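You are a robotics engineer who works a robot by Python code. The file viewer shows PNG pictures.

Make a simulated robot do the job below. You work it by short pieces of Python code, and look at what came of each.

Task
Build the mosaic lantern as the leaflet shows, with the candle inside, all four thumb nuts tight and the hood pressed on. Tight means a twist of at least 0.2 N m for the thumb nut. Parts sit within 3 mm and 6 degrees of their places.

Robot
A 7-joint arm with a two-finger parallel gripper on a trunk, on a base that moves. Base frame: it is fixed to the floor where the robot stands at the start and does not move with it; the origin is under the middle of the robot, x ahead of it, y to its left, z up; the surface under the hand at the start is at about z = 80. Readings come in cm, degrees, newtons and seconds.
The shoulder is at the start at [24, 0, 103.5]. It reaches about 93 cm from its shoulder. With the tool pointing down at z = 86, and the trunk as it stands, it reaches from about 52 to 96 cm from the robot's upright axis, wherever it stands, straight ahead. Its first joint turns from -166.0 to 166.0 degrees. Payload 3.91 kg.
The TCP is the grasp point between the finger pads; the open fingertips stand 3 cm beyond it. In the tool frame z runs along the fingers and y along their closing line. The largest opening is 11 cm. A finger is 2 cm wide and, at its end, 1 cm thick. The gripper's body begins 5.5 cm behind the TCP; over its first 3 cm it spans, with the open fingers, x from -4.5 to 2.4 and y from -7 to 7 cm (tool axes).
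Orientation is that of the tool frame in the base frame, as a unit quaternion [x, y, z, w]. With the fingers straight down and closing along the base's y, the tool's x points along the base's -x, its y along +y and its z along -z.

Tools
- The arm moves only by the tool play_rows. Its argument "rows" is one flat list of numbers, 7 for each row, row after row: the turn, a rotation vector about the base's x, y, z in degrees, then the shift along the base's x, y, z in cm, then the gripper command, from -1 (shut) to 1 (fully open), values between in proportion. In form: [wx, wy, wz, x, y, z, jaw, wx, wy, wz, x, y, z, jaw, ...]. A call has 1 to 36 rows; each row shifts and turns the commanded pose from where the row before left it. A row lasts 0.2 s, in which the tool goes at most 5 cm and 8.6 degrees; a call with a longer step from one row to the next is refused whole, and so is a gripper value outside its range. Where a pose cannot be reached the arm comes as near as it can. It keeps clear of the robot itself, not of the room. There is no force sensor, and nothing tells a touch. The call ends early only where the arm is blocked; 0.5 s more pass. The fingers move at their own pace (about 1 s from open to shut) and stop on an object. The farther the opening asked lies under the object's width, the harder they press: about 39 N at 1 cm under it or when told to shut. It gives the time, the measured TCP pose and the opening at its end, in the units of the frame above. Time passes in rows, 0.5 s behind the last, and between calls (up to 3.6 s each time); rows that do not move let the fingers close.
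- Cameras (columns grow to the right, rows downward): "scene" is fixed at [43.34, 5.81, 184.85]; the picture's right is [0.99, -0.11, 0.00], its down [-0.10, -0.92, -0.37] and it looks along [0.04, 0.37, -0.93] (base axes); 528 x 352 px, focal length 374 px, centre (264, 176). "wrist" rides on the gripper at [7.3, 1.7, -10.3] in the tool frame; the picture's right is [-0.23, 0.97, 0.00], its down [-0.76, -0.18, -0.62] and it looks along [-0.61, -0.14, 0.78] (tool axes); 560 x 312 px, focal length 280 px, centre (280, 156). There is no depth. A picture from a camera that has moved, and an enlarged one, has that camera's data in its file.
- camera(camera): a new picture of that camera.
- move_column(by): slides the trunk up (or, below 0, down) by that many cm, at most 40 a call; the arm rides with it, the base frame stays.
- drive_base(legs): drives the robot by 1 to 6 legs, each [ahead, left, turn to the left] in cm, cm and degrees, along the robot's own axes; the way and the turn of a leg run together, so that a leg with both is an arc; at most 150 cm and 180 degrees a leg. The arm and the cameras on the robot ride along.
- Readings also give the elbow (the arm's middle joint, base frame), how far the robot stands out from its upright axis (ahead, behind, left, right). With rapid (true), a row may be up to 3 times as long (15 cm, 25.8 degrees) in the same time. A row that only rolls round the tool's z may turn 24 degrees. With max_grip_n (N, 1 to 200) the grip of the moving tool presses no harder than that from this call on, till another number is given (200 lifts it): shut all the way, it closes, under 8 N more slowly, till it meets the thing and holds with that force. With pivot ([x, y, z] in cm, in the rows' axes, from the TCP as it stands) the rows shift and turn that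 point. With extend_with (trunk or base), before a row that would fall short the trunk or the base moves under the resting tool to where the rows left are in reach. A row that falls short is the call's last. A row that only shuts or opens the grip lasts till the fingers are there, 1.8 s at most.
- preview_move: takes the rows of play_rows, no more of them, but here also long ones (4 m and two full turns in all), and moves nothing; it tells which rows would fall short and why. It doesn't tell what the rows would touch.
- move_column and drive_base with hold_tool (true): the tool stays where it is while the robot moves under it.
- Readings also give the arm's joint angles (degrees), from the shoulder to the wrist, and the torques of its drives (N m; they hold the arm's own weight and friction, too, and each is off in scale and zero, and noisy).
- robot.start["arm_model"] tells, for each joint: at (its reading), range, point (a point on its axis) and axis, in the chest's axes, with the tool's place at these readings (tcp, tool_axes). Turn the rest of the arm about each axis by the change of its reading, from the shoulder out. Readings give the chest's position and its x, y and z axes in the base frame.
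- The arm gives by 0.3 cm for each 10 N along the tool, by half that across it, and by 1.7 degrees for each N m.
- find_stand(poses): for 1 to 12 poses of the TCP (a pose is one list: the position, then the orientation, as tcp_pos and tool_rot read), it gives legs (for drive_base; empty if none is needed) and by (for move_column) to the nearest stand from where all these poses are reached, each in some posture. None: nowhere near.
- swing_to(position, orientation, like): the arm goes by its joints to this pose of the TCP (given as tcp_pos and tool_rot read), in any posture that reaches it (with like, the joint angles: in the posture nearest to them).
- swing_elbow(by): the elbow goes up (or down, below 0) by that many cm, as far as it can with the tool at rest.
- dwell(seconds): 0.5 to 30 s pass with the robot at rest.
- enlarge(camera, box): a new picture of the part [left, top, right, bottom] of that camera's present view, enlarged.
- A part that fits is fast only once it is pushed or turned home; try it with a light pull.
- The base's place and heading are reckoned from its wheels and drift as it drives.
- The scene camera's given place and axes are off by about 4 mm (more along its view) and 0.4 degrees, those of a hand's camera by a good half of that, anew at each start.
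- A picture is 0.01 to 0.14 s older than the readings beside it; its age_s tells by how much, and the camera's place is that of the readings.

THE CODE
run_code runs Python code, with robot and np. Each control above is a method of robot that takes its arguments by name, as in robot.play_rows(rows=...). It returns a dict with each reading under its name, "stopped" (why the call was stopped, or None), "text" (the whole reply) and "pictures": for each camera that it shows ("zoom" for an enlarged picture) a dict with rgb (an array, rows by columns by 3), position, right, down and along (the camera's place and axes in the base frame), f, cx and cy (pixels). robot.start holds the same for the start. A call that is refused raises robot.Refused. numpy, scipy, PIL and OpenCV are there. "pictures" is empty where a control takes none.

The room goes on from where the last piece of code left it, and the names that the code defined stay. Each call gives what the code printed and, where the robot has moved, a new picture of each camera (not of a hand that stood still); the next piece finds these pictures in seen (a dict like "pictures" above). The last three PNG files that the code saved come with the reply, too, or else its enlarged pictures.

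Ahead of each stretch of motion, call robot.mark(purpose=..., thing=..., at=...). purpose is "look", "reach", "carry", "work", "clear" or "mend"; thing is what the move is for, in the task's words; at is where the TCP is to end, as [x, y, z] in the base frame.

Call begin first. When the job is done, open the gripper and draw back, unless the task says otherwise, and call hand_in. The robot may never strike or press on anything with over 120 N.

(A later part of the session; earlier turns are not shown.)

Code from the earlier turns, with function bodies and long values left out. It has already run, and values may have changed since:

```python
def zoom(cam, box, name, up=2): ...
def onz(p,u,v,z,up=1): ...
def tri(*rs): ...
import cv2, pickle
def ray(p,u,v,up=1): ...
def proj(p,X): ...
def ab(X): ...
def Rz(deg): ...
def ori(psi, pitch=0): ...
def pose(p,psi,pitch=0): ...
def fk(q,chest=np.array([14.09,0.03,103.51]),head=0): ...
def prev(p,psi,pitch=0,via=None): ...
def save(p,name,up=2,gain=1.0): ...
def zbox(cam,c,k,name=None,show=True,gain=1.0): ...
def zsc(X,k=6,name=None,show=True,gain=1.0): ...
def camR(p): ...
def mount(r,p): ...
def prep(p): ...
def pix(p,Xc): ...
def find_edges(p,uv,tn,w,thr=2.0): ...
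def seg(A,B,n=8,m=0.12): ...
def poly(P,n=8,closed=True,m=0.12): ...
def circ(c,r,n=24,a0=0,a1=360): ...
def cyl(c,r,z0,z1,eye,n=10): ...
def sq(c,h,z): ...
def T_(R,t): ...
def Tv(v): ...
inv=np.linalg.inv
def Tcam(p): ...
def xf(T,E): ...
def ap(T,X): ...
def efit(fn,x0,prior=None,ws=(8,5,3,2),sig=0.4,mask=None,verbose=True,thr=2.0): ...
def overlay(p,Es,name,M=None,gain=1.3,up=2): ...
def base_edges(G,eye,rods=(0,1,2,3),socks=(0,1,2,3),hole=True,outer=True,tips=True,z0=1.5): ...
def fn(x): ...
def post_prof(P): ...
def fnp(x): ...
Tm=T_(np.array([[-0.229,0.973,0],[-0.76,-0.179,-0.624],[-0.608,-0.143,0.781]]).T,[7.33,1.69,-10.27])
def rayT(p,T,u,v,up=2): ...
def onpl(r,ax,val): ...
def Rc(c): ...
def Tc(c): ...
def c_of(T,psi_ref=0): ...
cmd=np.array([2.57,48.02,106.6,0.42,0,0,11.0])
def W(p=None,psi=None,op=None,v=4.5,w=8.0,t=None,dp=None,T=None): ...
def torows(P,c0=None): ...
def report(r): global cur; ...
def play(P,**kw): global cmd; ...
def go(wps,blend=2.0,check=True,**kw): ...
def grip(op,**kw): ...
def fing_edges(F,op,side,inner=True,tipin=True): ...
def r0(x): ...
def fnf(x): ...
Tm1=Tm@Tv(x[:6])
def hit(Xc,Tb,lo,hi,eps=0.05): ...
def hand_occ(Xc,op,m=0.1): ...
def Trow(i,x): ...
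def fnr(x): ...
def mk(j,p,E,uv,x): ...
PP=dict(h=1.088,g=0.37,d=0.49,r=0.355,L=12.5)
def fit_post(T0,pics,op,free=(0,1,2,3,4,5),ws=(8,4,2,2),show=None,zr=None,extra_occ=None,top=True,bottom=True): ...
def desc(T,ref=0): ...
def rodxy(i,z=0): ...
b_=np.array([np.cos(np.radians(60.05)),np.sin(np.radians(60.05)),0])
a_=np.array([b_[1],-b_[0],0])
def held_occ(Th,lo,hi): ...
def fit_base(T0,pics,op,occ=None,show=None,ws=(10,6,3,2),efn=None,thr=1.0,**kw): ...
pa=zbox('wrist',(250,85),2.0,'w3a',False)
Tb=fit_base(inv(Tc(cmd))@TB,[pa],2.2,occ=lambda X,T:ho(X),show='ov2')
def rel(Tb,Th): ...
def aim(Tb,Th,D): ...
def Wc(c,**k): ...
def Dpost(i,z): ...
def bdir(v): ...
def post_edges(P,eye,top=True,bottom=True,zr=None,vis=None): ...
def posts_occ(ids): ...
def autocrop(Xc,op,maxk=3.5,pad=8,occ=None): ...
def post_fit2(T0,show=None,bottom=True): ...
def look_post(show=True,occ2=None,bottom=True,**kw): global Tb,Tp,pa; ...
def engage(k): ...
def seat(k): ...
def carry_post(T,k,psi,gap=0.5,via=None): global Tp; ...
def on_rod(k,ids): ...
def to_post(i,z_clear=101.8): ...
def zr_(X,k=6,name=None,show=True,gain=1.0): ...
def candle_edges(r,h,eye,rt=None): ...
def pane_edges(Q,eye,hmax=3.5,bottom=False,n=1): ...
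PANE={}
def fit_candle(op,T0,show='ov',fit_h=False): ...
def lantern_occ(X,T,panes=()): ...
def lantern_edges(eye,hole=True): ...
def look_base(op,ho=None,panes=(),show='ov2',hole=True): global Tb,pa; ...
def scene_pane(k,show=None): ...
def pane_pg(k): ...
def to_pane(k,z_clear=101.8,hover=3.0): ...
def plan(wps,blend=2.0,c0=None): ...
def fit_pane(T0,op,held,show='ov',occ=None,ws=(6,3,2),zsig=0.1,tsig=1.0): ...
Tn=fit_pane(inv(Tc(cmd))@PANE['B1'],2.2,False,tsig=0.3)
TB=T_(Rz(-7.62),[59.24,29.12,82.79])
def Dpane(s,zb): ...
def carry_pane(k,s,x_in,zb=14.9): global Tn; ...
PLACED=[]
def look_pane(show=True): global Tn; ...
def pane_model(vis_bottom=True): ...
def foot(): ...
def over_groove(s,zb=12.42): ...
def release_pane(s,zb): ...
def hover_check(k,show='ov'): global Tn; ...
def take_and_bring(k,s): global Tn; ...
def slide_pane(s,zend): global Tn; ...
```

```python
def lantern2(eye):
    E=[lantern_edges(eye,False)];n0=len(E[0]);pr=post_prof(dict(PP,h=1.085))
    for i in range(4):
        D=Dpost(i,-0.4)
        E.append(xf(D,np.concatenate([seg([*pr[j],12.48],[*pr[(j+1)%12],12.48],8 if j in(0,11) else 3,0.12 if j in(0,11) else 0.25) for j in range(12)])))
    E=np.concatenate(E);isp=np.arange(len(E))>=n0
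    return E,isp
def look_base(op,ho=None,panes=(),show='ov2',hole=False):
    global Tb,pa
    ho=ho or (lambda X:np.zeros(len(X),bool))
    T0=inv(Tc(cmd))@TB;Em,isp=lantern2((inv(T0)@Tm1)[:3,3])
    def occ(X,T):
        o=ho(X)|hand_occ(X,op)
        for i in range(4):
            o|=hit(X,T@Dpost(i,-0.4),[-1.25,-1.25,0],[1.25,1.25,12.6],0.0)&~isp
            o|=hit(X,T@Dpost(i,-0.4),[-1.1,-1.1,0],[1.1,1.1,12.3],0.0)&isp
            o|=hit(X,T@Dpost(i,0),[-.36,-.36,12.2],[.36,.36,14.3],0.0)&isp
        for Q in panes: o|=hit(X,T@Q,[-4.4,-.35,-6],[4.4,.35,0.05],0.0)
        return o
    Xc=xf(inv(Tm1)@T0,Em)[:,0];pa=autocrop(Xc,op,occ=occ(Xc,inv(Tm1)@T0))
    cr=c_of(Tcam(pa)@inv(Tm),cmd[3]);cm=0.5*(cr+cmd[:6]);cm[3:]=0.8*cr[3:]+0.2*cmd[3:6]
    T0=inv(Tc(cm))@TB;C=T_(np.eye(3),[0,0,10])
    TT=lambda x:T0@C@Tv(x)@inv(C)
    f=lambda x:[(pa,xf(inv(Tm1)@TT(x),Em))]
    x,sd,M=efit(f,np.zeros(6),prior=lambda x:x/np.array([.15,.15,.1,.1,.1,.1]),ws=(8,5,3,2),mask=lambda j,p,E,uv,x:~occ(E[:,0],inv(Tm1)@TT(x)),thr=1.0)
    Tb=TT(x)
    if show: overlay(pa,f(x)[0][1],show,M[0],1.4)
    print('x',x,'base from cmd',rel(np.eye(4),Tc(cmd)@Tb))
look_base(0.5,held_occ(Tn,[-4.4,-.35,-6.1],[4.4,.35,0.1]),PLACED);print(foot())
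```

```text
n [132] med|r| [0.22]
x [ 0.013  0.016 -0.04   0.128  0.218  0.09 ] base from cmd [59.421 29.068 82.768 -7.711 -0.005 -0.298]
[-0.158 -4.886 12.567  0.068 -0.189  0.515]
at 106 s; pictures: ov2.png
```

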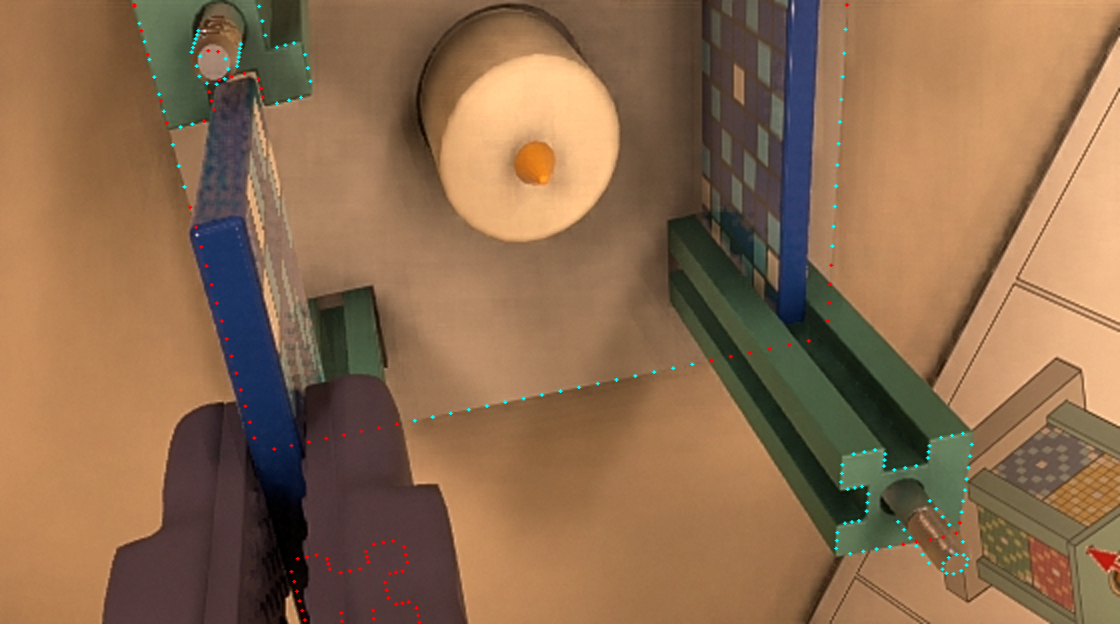

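```python
def look_pane(show=True):
    global Tn
    Tn=fit_pane(Tn,0.5,True,'ov' if show else None,zsig=0.02)
    look_base(0.5,held_occ(Tn,[-4.4,-.35,-6.1],[4.4,.35,0.1]),PLACED,'ov2' if show else None)
    print('pane foot in base',foot())
go([W(dp=bdir([0.125,-0.11,-0.2]),v=0.3)],blend=1)
look_pane(True)
```

```text
t 106.8 stopped None cmd [ 58.084  24.118 102.499  -7.62    0.      0.      0.   ] grip 0.53 
  read-cmd [-0.174  0.092 -0.079  0.053 -0.221  0.129]  
  q [71.3, 96.3, -79.8, 114.8, -79.8, 96.8, -97.4] tau [0.75, 15.6, 10.32, -0.44, -0.08, -0.12, -0.07] elbow [45.36, -9.18, 118.22] trunk [-65.0, 3.2]
n [68, 55] med|r| [0.86, 0.3]
pane pos [-0.619  0.049  1.387] yaw 0.02 axis-lean(x,y deg) [-0.149 -0.227] sd [0.006 0.005 0.019 0.031 0.038 0.063]
n [137] med|r| [0.23]
x [ 0.095 -0.117 -0.013  0.099  0.13   0.08 ] base from cmd [59.457 29.055 82.795 -7.671  0.006 -0.332]
pane foot in base [-0.078 -4.979 12.346  0.075 -0.2    0.555]
at 107 s; pictures: scene, wrist, ov.png, ovb.png, ov2.png
```

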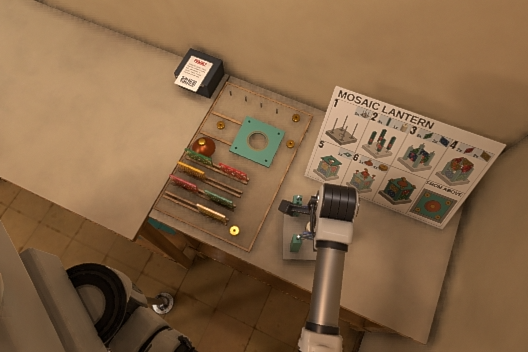

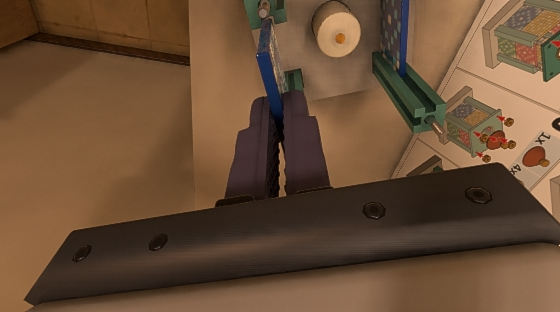

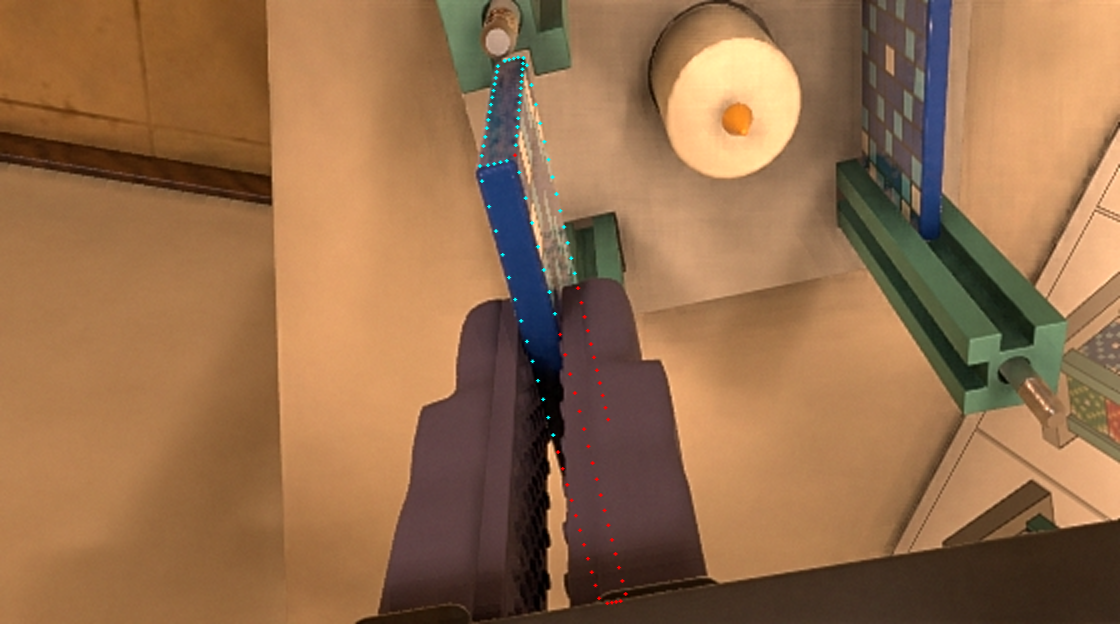

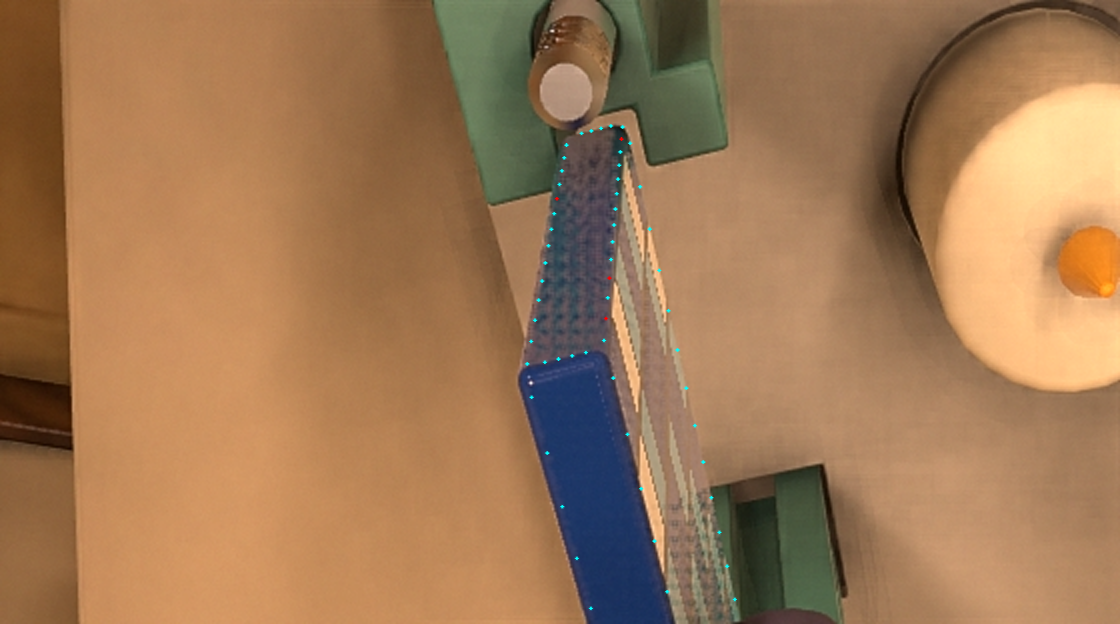

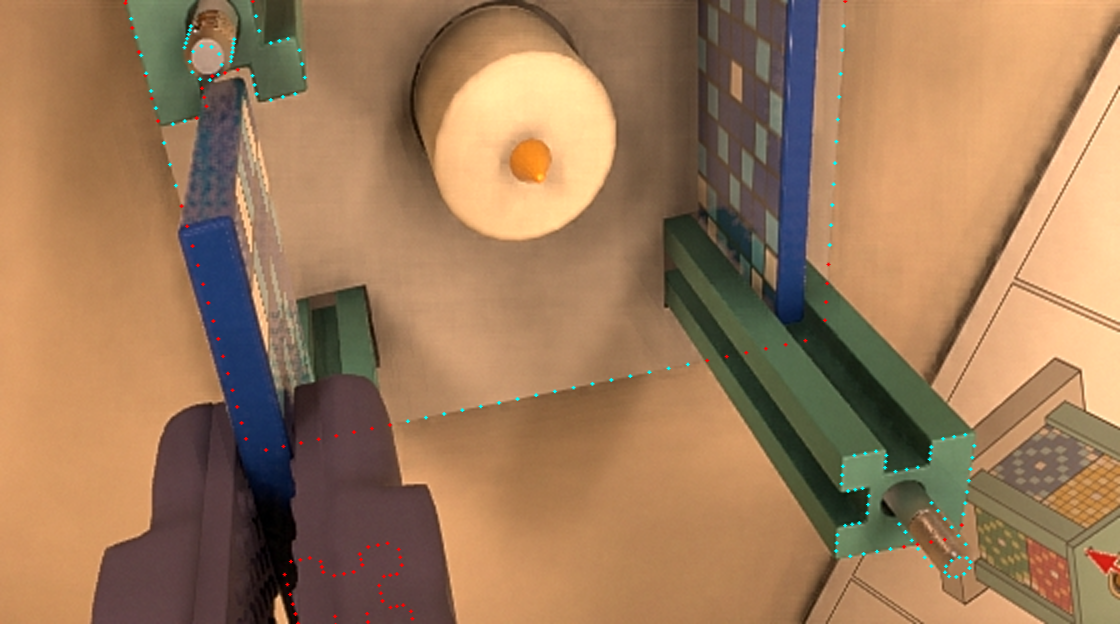

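```python
def slide_pane(s,zend,corr=None):
    global Tn
    r=foot();D=Dpane(s,0)
    if corr is None: corr=0.8*(D[:2,3]-r[:2])
    T_before=Tn.copy()
    go([W(dp=bdir([*corr,-0.1]),v=0.3),W(dp=[0,0,10.9-r[2]+0.1],v=0.8)],blend=1)
    look_pane(False)
    front=lambda T:ap(T,[-4.3,0,0])
    moved=np.linalg.norm(front(Tn)-front(T_before));print('moved in grip',moved)
    Tn=T_before;r=foot();print('foot',r)
    if abs(r[2]-10.9)>0.2 or moved>0.1: print('NOT in');zbox('wrist',(262,55),3,'chk',True,1.4);return False
    mid=rel(Tb,Tn@T_(np.eye(3),[0,0,-3]))
    dxy=0.6*(D[:2,3]-mid[:2])
    go([W(dp=bdir([*dxy,zend+1.0-r[2]]),v=2.2),W(dp=[0,0,-1.05],v=0.6)],blend=1.5)
    look_base(0.5,held_occ(Tn,[-4.4,-.35,-6.1],[4.4,.35,0.1]),PLACED,None);print('foot',foot());return True
slide_pane('near',0,corr=[0.04,-0.025])
```

```text
t 108.0 stopped None cmd [ 58.12   24.088 101.053  -7.62    0.      0.      0.   ] grip 0.53 
  read-cmd [-0.18   0.002  0.007  0.053 -0.221  0.129]  
  q [71.5, 95.3, -81.3, 115.2, -81.4, 95.8, -97.5] tau [1.32, 15.88, 10.77, -0.87, -0.12, 0.09, -0.06] elbow [45.45, -9.45, 117.52] trunk [-65.0, 3.2]
n [68, 56] med|r| [0.51, 0.6]
pane pos [-0.632  0.03   1.379] yaw -0.20 axis-lean(x,y deg) [-0.847 -0.044] sd [0.006 0.005 0.02  0.034 0.049 0.065]
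n [138] med|r| [0.22]
x [ 0.066 -0.098  0.062  0.144  0.227  0.137] base from cmd [59.403 29.087 82.815 -7.658 -0.033 -0.294]
pane foot in base [ 0.114 -5.043 10.887 -0.16  -0.854  0.338]
moved in grip 0.045531485786605305
foot [ 0.028 -5.043 10.878  0.061 -0.156  0.522]
t 109.7 stopped None cmd [58.11  24.099 90.126 -7.62   0.     0.     0.   ] grip 0.53 
  read-cmd [-0.2   -0.059  0.084 -0.061 -0.229  0.015]  
  q [71.8, 88.3, -93.4, 116.6, -93.1, 87.9, -97.2] tau [1.2, 15.4, 9.62, -0.02, -0.19, 0.0, -0.06] elbow [45.52, -9.72, 112.32] trunk [-65.0, 3.2]
n [68] med|r| [0.36]
x [ 0.132 -0.127 -0.208  0.079  0.017 -0.037] base from cmd [59.433 29.028 82.536 -7.797 -0.091 -0.197]
foot [-0.008 -5.035  0.22   0.2   -0.086  0.434]
at 110 s; pictures: scene, wrist, 291_zoom.png, 292_zoom.png, 295_zoom.png
```

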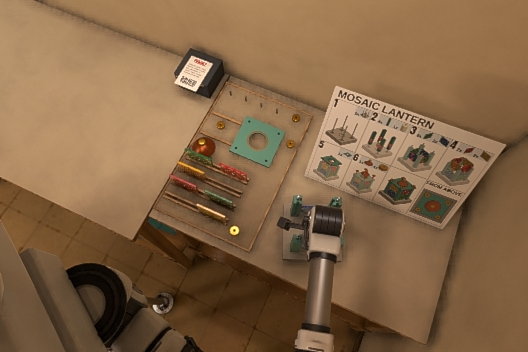

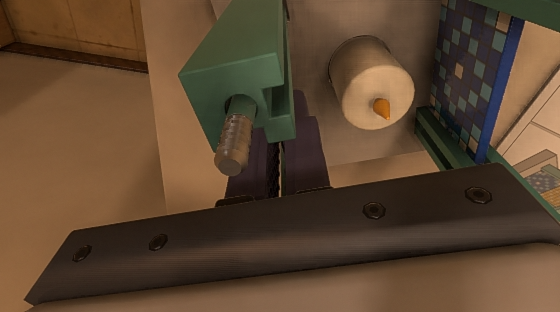

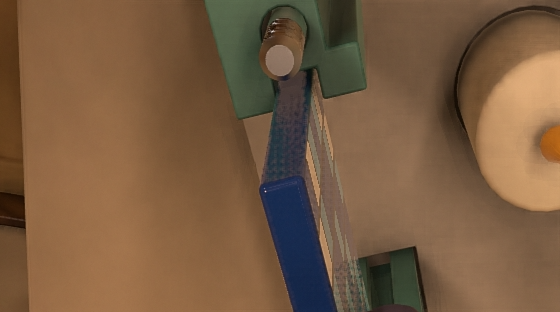

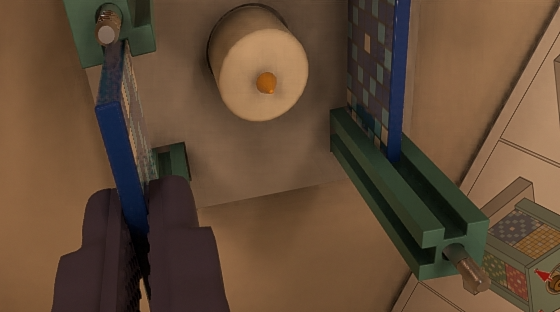

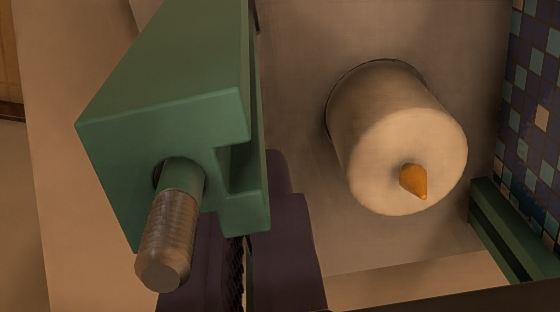

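```python
release_pane('near',0)
to_pane('G2');hover_check('G2');
```

```text
t 110.2 stopped None cmd [58.11  24.099 90.126 -7.62   0.     0.     2.2  ] grip 2.25 
  read-cmd [-0.09  -0.009  0.094 -0.061 -0.358 -0.206]  
  q [72.0, 88.2, -93.5, 116.7, -93.3, 87.8, -97.3] tau [0.28, 15.43, 10.3, 0.45, -0.09, -0.05, -0.01] elbow [45.43, -9.99, 112.21] trunk [-65.0, 3.2]
t 113.4 stopped None cmd [ 33.639  40.573  91.2   -29.95    0.      0.      2.2  ] grip 2.25 
  read-cmd [-0.199 -0.053  0.1   -0.068 -0.221  0.059]  
  q [38.1, 97.1, -96.0, 135.0, -88.8, 80.9, -23.2] tau [1.05, 12.92, 8.96, 0.16, -0.12, -0.14, -0.12] elbow [52.12, 10.07, 117.25] trunk [-65.0, 3.2]
n [79, 48] med|r| [0.41, 0.53]
pane pos [-0.677  0.082  4.507] yaw 0.19 axis-lean(x,y deg) [0.086 0.604] sd [0.009 0.004 0.027 0.105 0.163 0.057]
at 113 s; pictures: scene, wrist, ov.png, ovb.png
```

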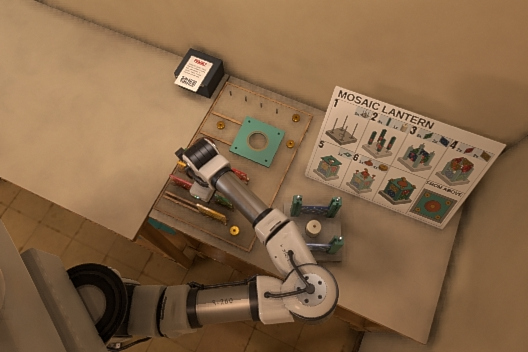

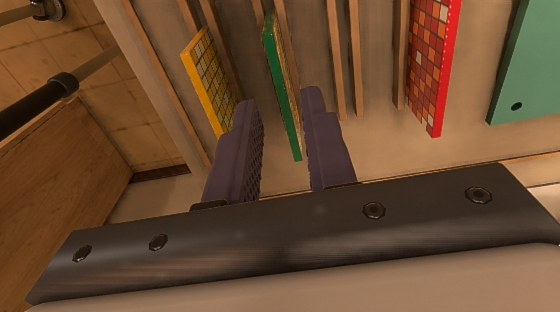

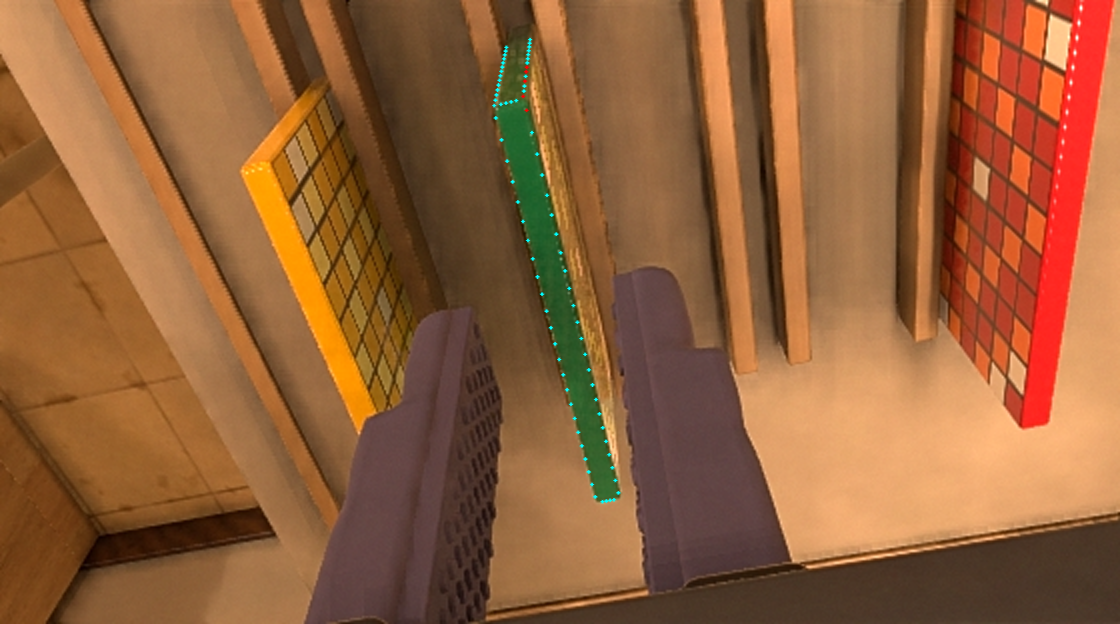

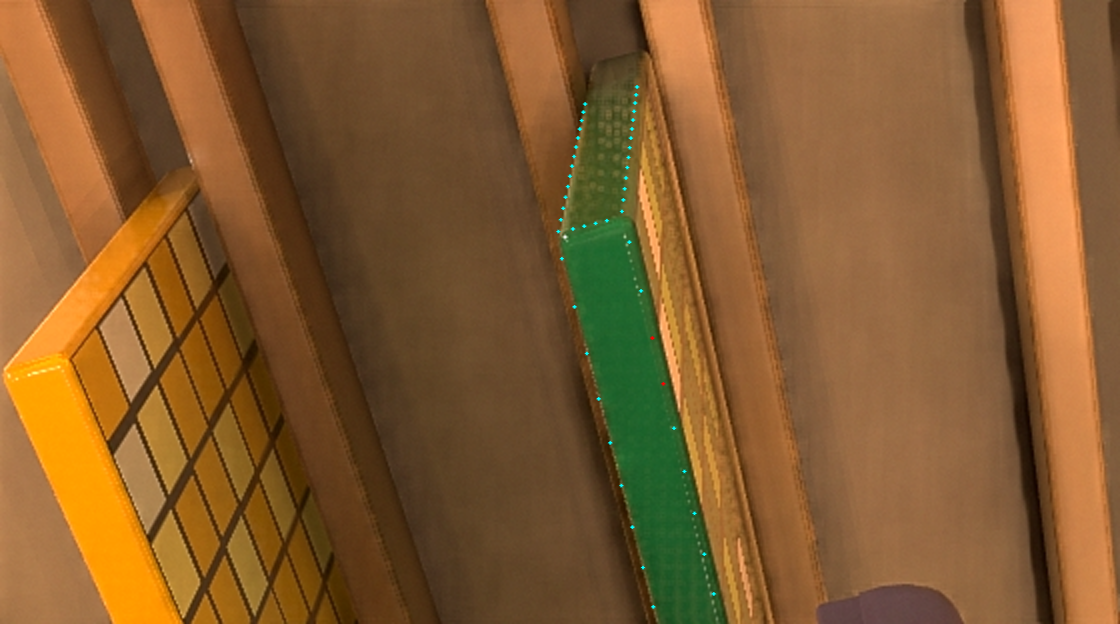

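```python
def fit_pane(T0,op,held,show='ov',occ=None,ws=(6,3,2),zsig=0.1,tsig=1.0):
    pics=[zbox('wrist',(283,100),1.55),zbox('wrist',(262,45),3.4)];Em=pane_model(held)
    def TT(x): return T0@Tv(x)
    def f(x):
        E=xf(inv(Tm1)@TT(x),Em);return [(p,E) for p in pics]
    def pr(x):
        T=TT(x);r=[x[2]/zsig,x[4]/tsig]
        if held: r+=[(T[1,3]-0.02)/0.004,(np.degrees(T[1,0])-0.1)/0.02,(np.degrees(T[1,2])+0.2)/0.03]
        return np.array(r)
    def mk(j,p,E,uv,x):
        o=hand_occ(E[:,0],op,0.03)
        if occ:o|=occ(E[:,0])
        return ~o
    x,sd,M=efit(f,np.zeros(6),prior=pr,ws=ws,mask=mk,thr=1.0)
    if show and held: overlay(pics[1],f(x)[1][1],show+'b',M[1],1.5)
    elif show: overlay(pics[0],f(x)[0][1],show,M[0],1.5)
    print('pane',desc(TT(x)));return TT(x)
def over_groove(s,zb=12.42,ff=(0.07,-0.06)):
    r=foot();D=Dpane(s,0)
    go([W(dp=bdir([D[0,3]-r[0]+ff[0],D[1,3]-r[1]+ff[1],-0.8]),v=1.0),W(dp=[0,0,zb-r[2]+0.8],v=1.0)],blend=1.2)
take_and_bring('G2','right')
```

```text
t 114.6 stopped None cmd [ 33.747  40.606  88.2   -29.95    0.      0.      2.2  ] grip 2.25 
  read-cmd [ 0.003 -0.056  0.14  -0.068 -0.221  0.059]  
  q [37.5, 94.0, -100.7, 134.2, -94.3, 79.8, -23.0] tau [1.07, 13.35, 9.33, 0.42, -0.07, -0.15, -0.13] elbow [52.5, 10.52, 115.45] trunk [-65.0, 3.2]
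t 116.1 stopped None cmd [ 33.747  40.606  88.2   -29.95    0.      0.      0.   ] grip 0.51 
  read-cmd [ 0.003 -0.036  0.13  -0.068 -0.221  0.059]  
  q [37.5, 94.0, -100.7, 134.2, -94.3, 79.8, -23.0] tau [1.08, 13.5, 9.2, 0.44, -0.1, -0.01, -0.09] elbow [52.5, 10.52, 115.45] trunk [-65.0, 3.2]
hover [ 64.278  29.072 105.09  -97.62    0.      0.   ]
t 119.4 stopped None cmd [ 64.278  29.072 105.09  -97.62    0.      0.      0.   ] grip 0.54 
  read-cmd [-0.088  0.028 -0.05  -0.245  0.237 -0.098]  
  q [60.9, 104.9, -85.5, 98.2, -74.5, 92.0, -13.7] tau [1.95, 18.46, 11.17, -1.28, -0.13, -0.15, 0.01] elbow [47.83, -3.04, 123.19] trunk [-65.0, 3.2]
n [63, 56] med|r| [0.62, 0.61]
pane pos [-0.654  0.018  1.395] yaw 0.11 axis-lean(x,y deg) [0.851 0.178]
n [195] med|r| [0.34]
x [ 0.047 -0.102  0.043 -0.309 -0.003  0.152] base from cmd [59.338 28.811 82.82  -7.413  0.049  0.563]
pane foot in base [  4.907   0.184  14.876 -90.102  -0.158  -1.415]
t 120.6 stopped None cmd [ 64.408  28.808 102.634 -97.62    0.      0.      0.   ] grip 0.54 
  read-cmd [-0.008  0.052 -0.064 -0.245  0.248  0.064]  
  q [61.3, 103.2, -87.5, 99.1, -76.5, 90.2, -13.6] tau [1.64, 18.19, 11.49, -1.14, -0.1, -0.06, -0.05] elbow [47.83, -3.55, 121.98] trunk [-65.0, 3.2]
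n [63, 47] med|r| [0.62, 0.49]
pane pos [-0.654  0.022  1.391] yaw 0.10 axis-lean(x,y deg) [0.835 0.196]
n [205] med|r| [0.33]
x [-0.008 -0.11   0.002 -0.299  0.034  0.214] base from cmd [59.254 28.851 82.825 -7.412  0.059  0.533]
pane foot in base [  5.159  -0.06   12.418 -90.11   -0.189  -1.371]
at 121 s; pictures: scene, wrist, ovb.png, ov2.png
```

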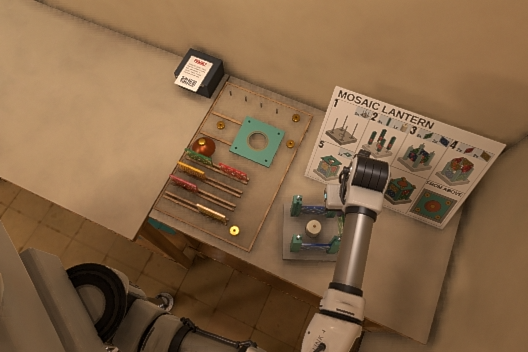

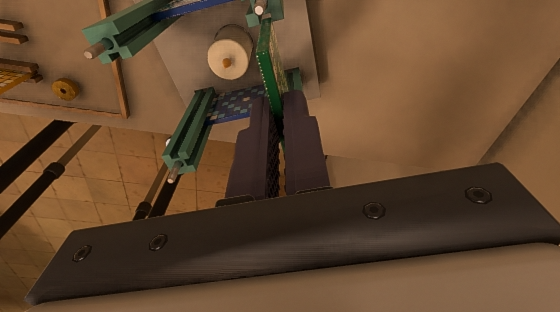

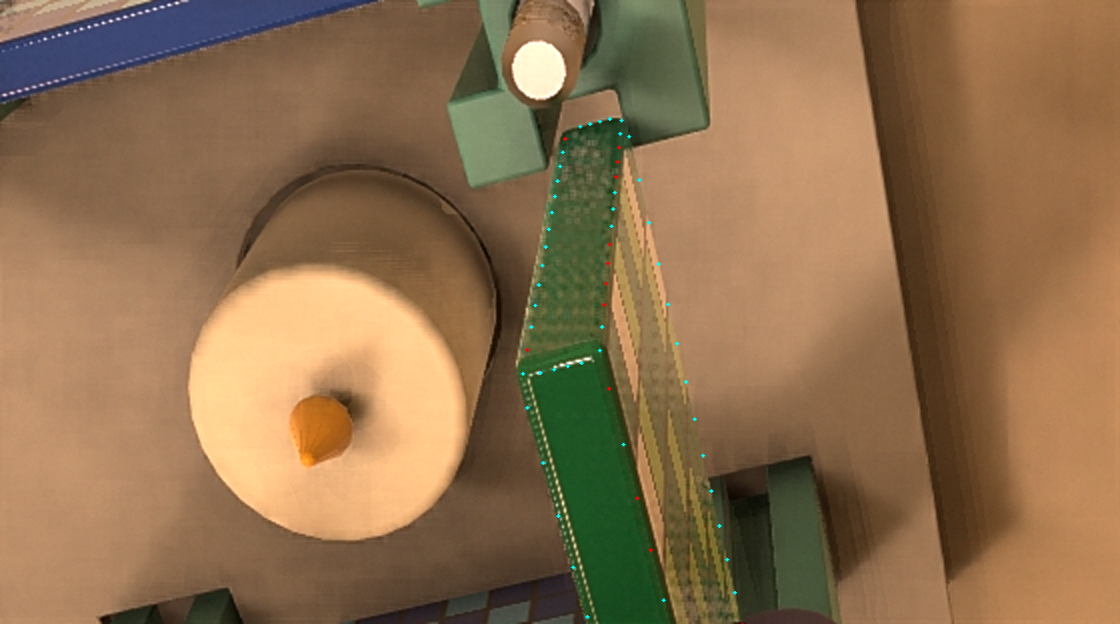

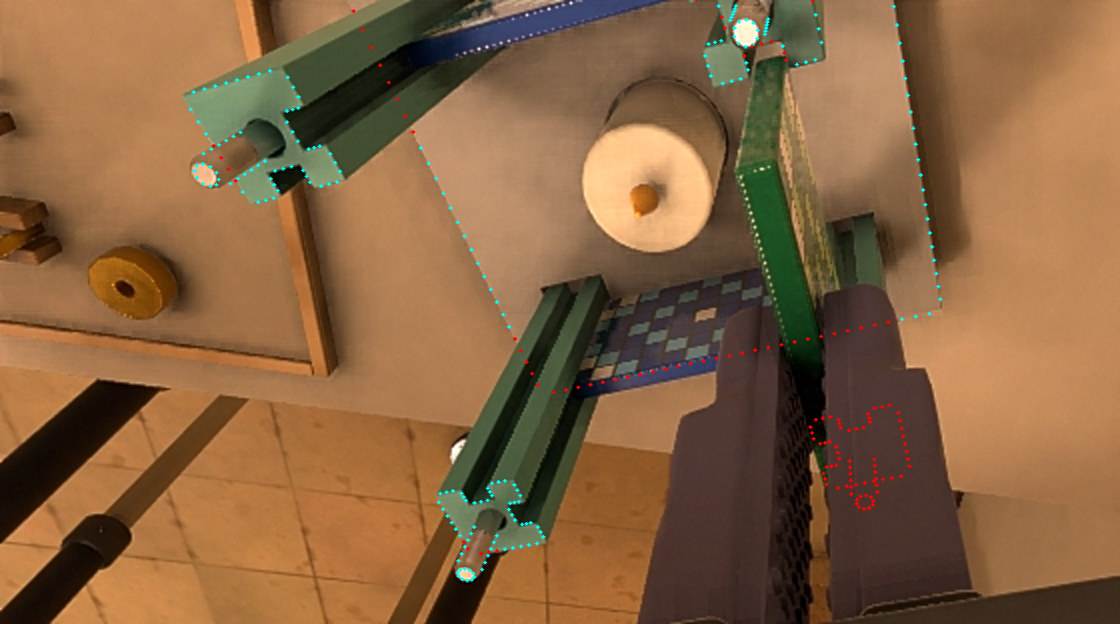

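```python
def fit_pane(T0,op,held,show='ov',occ=None,ws=(6,3,2),zsig=0.1,tsig=1.0):
    pics=[zbox('wrist',(283,100),1.55),zbox('wrist',(262,45),3.4)];Em=pane_model(held)
    def TT(x): return T0@Tv(x)
    def f(x):
        E=xf(inv(Tm1)@TT(x),Em);return [(p,E) for p in pics]
    def pr(x):
        T=TT(x);r=[x[2]/zsig,x[4]/tsig]
        if held: r+=[(T[1,3]-0.02)/0.004,(np.degrees(T[1,0])-0.1)/0.02,(np.degrees(T[1,2])+0.2)/0.03,(np.degrees(T[0,2])-0.1)/0.03]
        return np.array(r)
    def mk(j,p,E,uv,x):
        o=hand_occ(E[:,0],op,0.03)
        if occ:o|=occ(E[:,0])
        if held: o[48:52]=True   # the glinting top corner
        return ~o
    x,sd,M=efit(f,np.zeros(6),prior=pr,ws=ws,mask=mk,thr=1.0)
    if show and held: overlay(pics[1],f(x)[1][1],show+'b',M[1],1.5)
    elif show: overlay(pics[0],f(x)[0][1],show,M[0],1.5)
    print('pane',desc(TT(x)));return TT(x)
def over_groove(s,zb=12.5,ff=(0,0)):
    r=foot();D=Dpane(s,0)
    go([W(dp=bdir([D[0,3]-r[0]+ff[0],D[1,3]-r[1]+ff[1],-0.8]),v=1.0),W(dp=[0,0,zb-r[2]+0.8],v=1.0)],blend=1.2)
def fine(s):
    r=foot();D=Dpane(s,0);e=D[:2,3]-r[:2]
    if np.abs(e).max()>0.06:
        go([W(dp=bdir([*e,12.28-r[2]]),v=0.3)],blend=1);look_pane(True)
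    return np.abs(Dpane(s,0)[:2,3]-foot()[:2]).max()<0.08
look_pane(False)
print(fine('right'))
```

```text
n [61, 51] med|r| [1.0, 0.33]
pane pos [-0.576  0.024  1.407] yaw 0.09 axis-lean(x,y deg) [-0.095  0.174]
n [205] med|r| [0.33]
x [-0.007 -0.11   0.002 -0.298  0.036  0.216] base from cmd [59.254 28.851 82.825 -7.41   0.06   0.532]
pane foot in base [  5.158  -0.08   12.401 -90.118  -0.165  -0.44 ]
t 121.2 stopped None cmd [ 64.262  28.908 102.513 -97.62    0.      0.      0.   ] grip 0.54 
  read-cmd [-0.152  0.032 -0.013 -0.245  0.237 -0.098]  
  q [61.2, 103.2, -87.5, 99.4, -76.5, 90.1, -13.3] tau [1.39, 17.52, 11.26, -0.89, -0.09, -0.16, -0.05] elbow [47.83, -3.55, 121.98] trunk [-65.0, 3.2]
n [61, 48] med|r| [1.1, 0.51]
pane pos [-0.58   0.023  1.42 ] yaw 0.09 axis-lean(x,y deg) [-0.09   0.161]
n [204] med|r| [0.36]
x [ 0.014 -0.133 -0.    -0.203  0.094  0.11 ] base from cmd [59.288 28.837 82.761 -7.454  0.089  0.495]
pane foot in base [  4.955   0.019  12.335 -90.077  -0.184  -0.412]
True
at 121 s; pictures: scene, wrist, ovb.png, ov2.png
```

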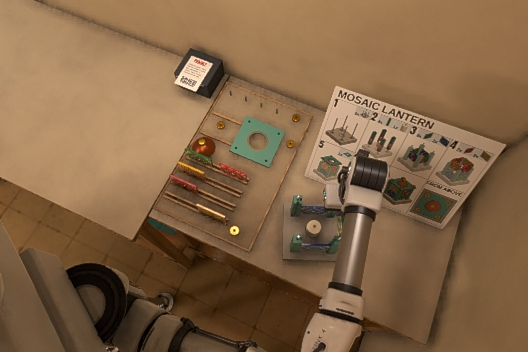

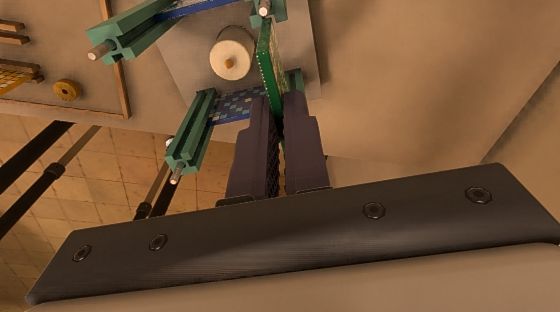

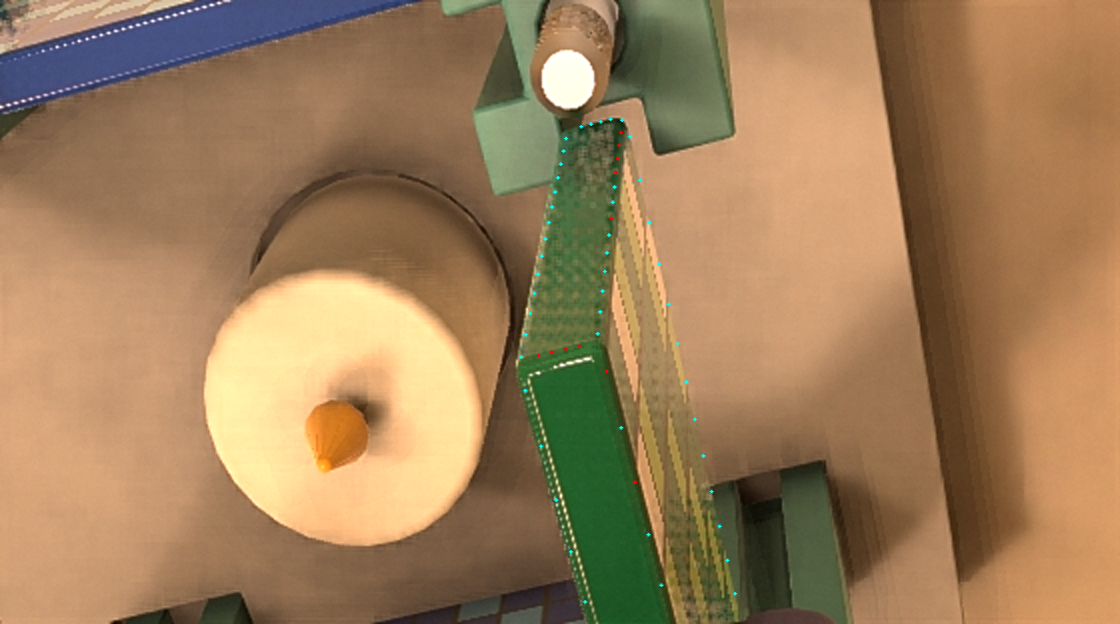

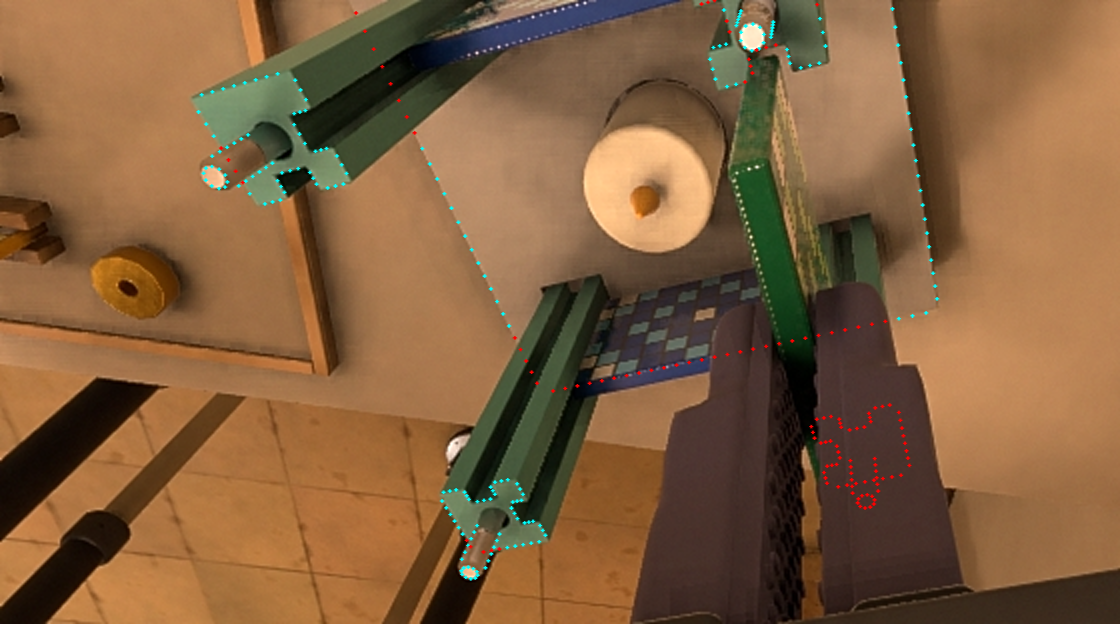

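```python
def shift_of(p0,p1,box):
    l,t,r,b=box;A=cv2.GaussianBlur(p0['rgb'],(0,0),1).astype(np.float32);B=cv2.GaussianBlur(p1['rgb'],(0,0),1).astype(np.float32);m=25
    R=cv2.matchTemplate(B[t-m:b+m,l-m:r+m],A[t:b,l:r],cv2.TM_CCOEFF_NORMED);_,mx,_,loc=cv2.minMaxLoc(R)
    return loc[0]-m,loc[1]-m,round(mx,2)
def slide_pane(s,zend,corr=None):
    r=foot();D=Dpane(s,0)
    if corr is None: corr=0.8*(D[:2,3]-r[:2])
    p0=zbox('wrist',(262,45),3.4)
    go([W(dp=bdir([*corr,-0.1]),v=0.3),W(dp=[0,0,10.9-r[2]+0.1],v=0.8)],blend=1)
    p1=zbox('wrist',(262,45),3.4,'chk',True,1.4);sh=shift_of(p0,p1,(262,155,308,205));print('shift px',sh)
    look_base(0.5,held_occ(Tn,[-4.4,-.35,-6.1],[4.4,.35,0.1]),PLACED,None);r=foot();print('foot',r)
    if abs(r[2]-10.9)>0.2 or abs(sh[1])>3: print('NOT in');return False
    mid=rel(Tb,Tn@T_(np.eye(3),[0,0,-3]))
    dxy=0.6*(D[:2,3]-mid[:2])
    go([W(dp=bdir([*dxy,zend+1.0-r[2]]),v=2.2),W(dp=[0,0,-1.05],v=0.6)],blend=1.5)
    look_base(0.5,held_occ(Tn,[-4.4,-.35,-6.1],[4.4,.35,0.1]),PLACED,None);print('foot',foot());return True
slide_pane('right',0,corr=[0.05,0.0])
```

```text
t 122.3 stopped None cmd [ 64.311  28.901 101.078 -97.62    0.      0.      0.   ] grip 0.54 
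  read-cmd [-0.081  0.099 -0.038 -0.245  0.237 -0.098]  
  q [61.2, 102.2, -88.7, 99.9, -77.7, 89.0, -13.1] tau [0.63, 17.44, 10.98, -0.96, -0.1, -0.18, -0.06] elbow [48.31, -3.42, 121.34] trunk [-65.0, 3.2]
shift px (0, 0, 0.98)
n [209] med|r| [0.33]
x [-0.031 -0.157 -0.026 -0.221 -0.008  0.145] base from cmd [59.287 28.835 82.75  -7.471  0.071  0.498]
foot [  5.01    0.034  10.909 -90.061  -0.166  -0.413]
t 124.1 stopped None cmd [ 64.31   28.894  90.119 -97.62    0.      0.      0.   ] grip 0.54 
  read-cmd [-0.03   0.076  0.301 -0.245  0.162 -0.011]  
  q [60.4, 94.2, -97.5, 100.9, -87.2, 81.7, -11.8] tau [0.13, 17.05, 9.52, -0.1, -0.03, -0.33, -0.05] elbow [48.86, -3.34, 116.04] trunk [-65.0, 3.2]
n [84] med|r| [0.1]
x [ 0.007 -0.038 -0.049 -0.024  0.007  0.106] base from cmd [59.288 29.015 82.612 -7.472  0.047  0.188]
foot [  5.033  -0.057   0.089 -90.059  -0.183  -0.102]
at 124 s; pictures: scene, wrist, chk.png
```

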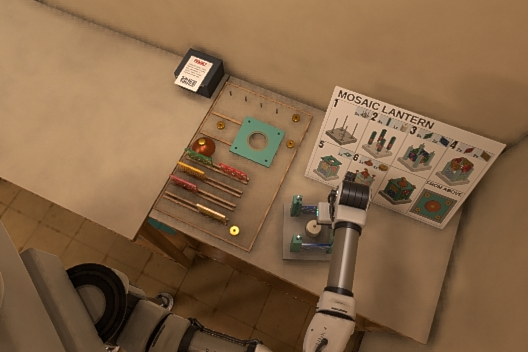

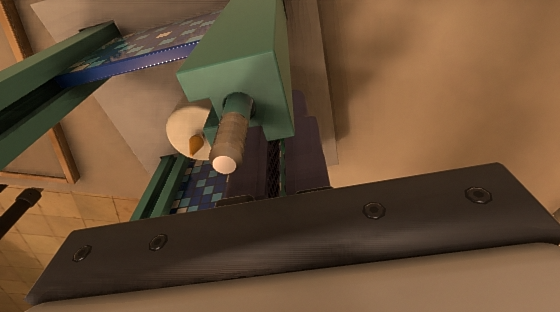

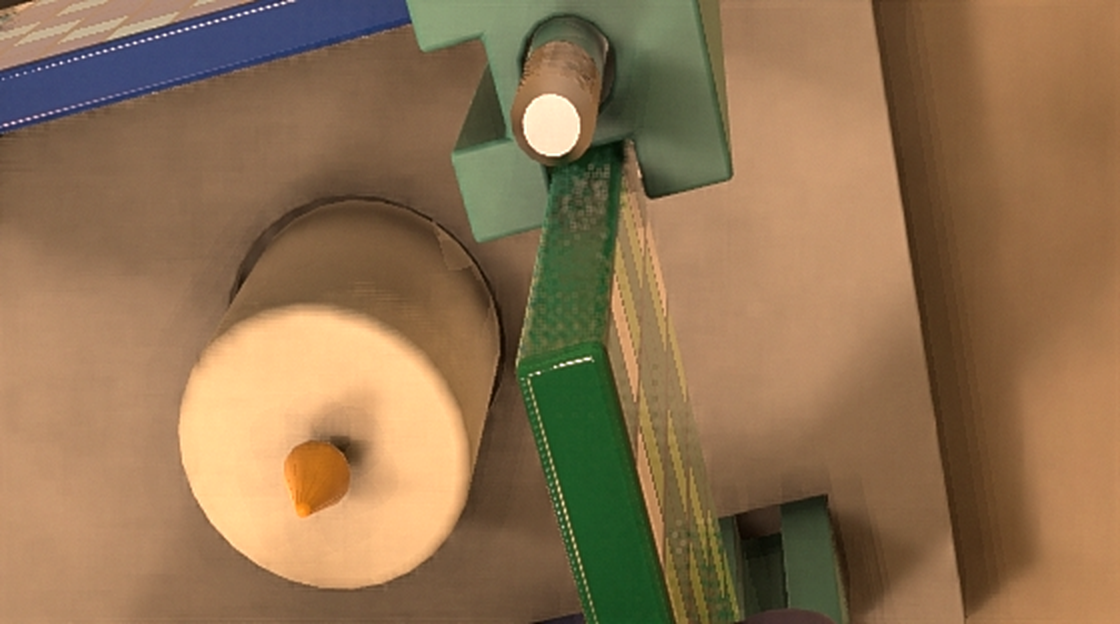

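```python
TB=T_(Rz(-7.6),[59.28,29.07,82.77])
release_pane('right',0)
to_pane('G1');hover_check('G1');
```

```text
t 125.0 stopped None cmd [ 64.31   28.894  90.119 -97.62    0.      0.      2.2  ] grip 2.24 
  read-cmd [ 0.05   0.106  0.081 -0.084 -0.129  0.496]  
  q [60.2, 94.1, -97.6, 100.5, -86.9, 81.9, -12.1] tau [1.13, 18.46, 11.02, -0.21, 0.01, 0.1, -0.06] elbow [49.03, -2.97, 115.74] trunk [-65.0, 3.2]
t 128.9 stopped None cmd [ 28.451  53.983  91.2   -29.95    0.      0.      2.2  ] grip 2.24 
  read-cmd [ 0.029  0.027  0.09   0.043 -0.221  0.059]  
  q [13.8, 96.4, -96.4, 115.5, -86.7, 81.6, -18.6] tau [1.82, 15.94, 10.47, 0.24, -0.07, -0.18, -0.06] elbow [49.6, 25.09, 116.82] trunk [-65.0, 3.2]
n [84, 47] med|r| [0.43, 0.14]
pane pos [-0.565  0.057  4.395] yaw 0.20 axis-lean(x,y deg) [0.134 0.246]
at 129 s; pictures: scene, wrist, ov.png
```

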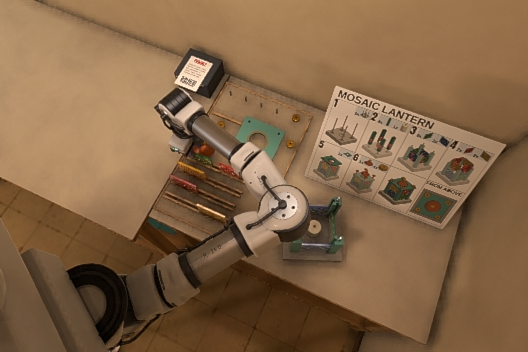

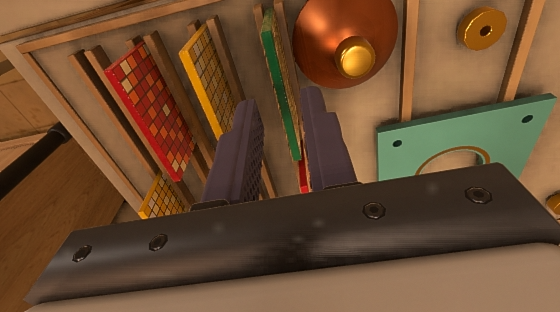

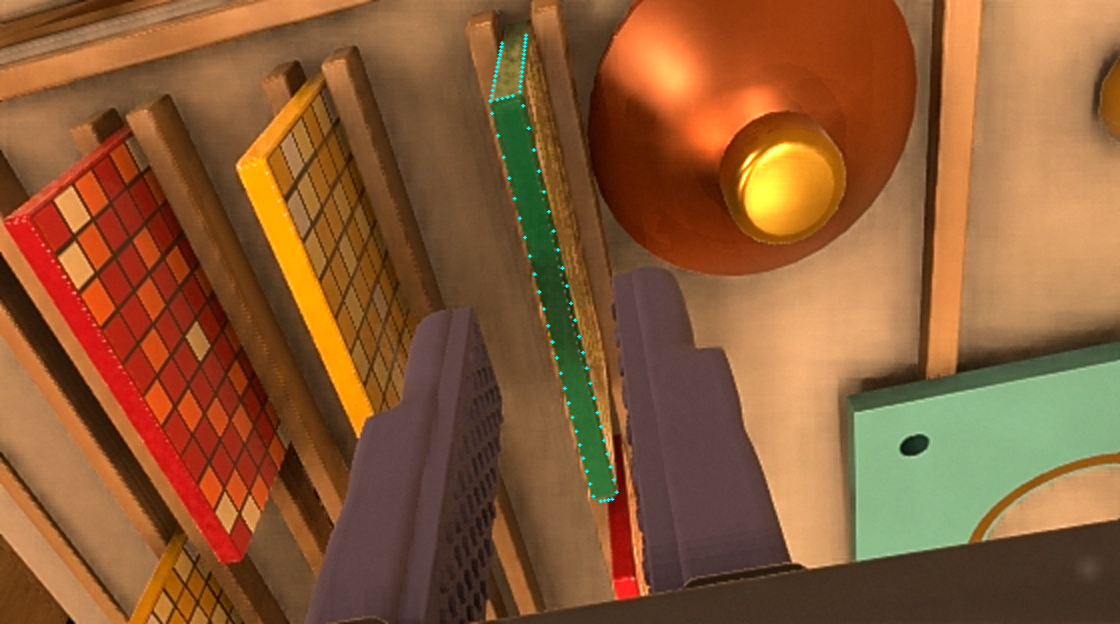

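```python
zbox('wrist',(345,50),3,'w_hood',False);zbox('wrist',(482,35),5,'w_nutL',False);zbox('wrist',(468,135),2.8,'w_roof',False);C_G1=cmd.copy();TN_G1=Tn.copy()
take_and_bring('G1','left')
print(fine('left'))
```

```text
t 130.1 stopped None cmd [ 28.45  54.05  88.2  -29.95   0.     0.     2.2 ] grip 2.24 
  read-cmd [-0.04   0.14  -0.05  -0.068 -0.111  0.03 ]  
  q [13.1, 94.3, -99.7, 114.8, -89.9, 79.5, -18.3] tau [0.62, 15.65, 10.22, 0.09, -0.06, -0.08, -0.09] elbow [49.67, 25.62, 115.55] trunk [-65.0, 3.2]
t 131.6 stopped None cmd [ 28.45  54.05  88.2  -29.95   0.     0.     0.  ] grip 0.5 
  read-cmd [-0.05   0.09  -0.05  -0.068 -0.111  0.03 ]  
  q [13.1, 94.3, -99.7, 115.0, -90.0, 79.4, -18.2] tau [0.65, 15.91, 10.42, 0.18, -0.06, -0.04, -0.08] elbow [49.67, 25.62, 115.55] trunk [-65.0, 3.2]
hover [ 54.406  30.346 105.07  -97.6     0.      0.   ]
t 135.1 stopped None cmd [ 54.406  30.346 105.07  -97.6     0.      0.      0.   ] grip 0.54 
  read-cmd [ 0.094 -0.006  0.06   0.22   0.021  0.324]  
  q [64.4, 105.6, -80.6, 115.2, -71.5, 91.6, 0.2] tau [0.62, 14.67, 10.25, -1.71, -0.1, -0.1, -0.14] elbow [46.67, -4.87, 123.65] trunk [-65.0, 3.2]
n [58, 54] med|r| [0.75, 0.41]
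pane pos [-0.633  0.014  1.377] yaw 0.11 axis-lean(x,y deg) [-0.087  0.165]
n [107] med|r| [0.25]
x [-0.064  0.007  0.007 -0.052  0.123 -0.001] base from cmd [59.364 29.023 82.782 -7.852 -0.168  0.117]
pane foot in base [ -5.01   -0.033  14.927 -89.64    0.017  -0.007]
t 136.3 stopped None cmd [ 54.421  30.377 102.643 -97.6     0.      0.      0.   ] grip 0.54 
  read-cmd [-0.051 -0.007  0.057  0.22   0.021  0.324]  
  q [64.2, 104.1, -83.2, 116.4, -74.0, 89.7, 0.7] tau [0.25, 14.5, 10.22, -1.61, -0.12, -0.14, -0.07] elbow [46.98, -5.17, 122.59] trunk [-65.0, 3.2]
n [59, 50] med|r| [0.76, 0.5]
pane pos [-0.633  0.017  1.36 ] yaw 0.10 axis-lean(x,y deg) [-0.087  0.178]
n [120] med|r| [0.3]
x [-0.032  0.048  0.091 -0.081  0.119 -0.001] base from cmd [59.312 29.05  82.857 -7.859 -0.16   0.155]
pane foot in base [ -4.949  -0.024  12.441 -89.637   0.002  -0.046]
True
at 136 s; pictures: scene, wrist, ovb.png, ov2.png
```

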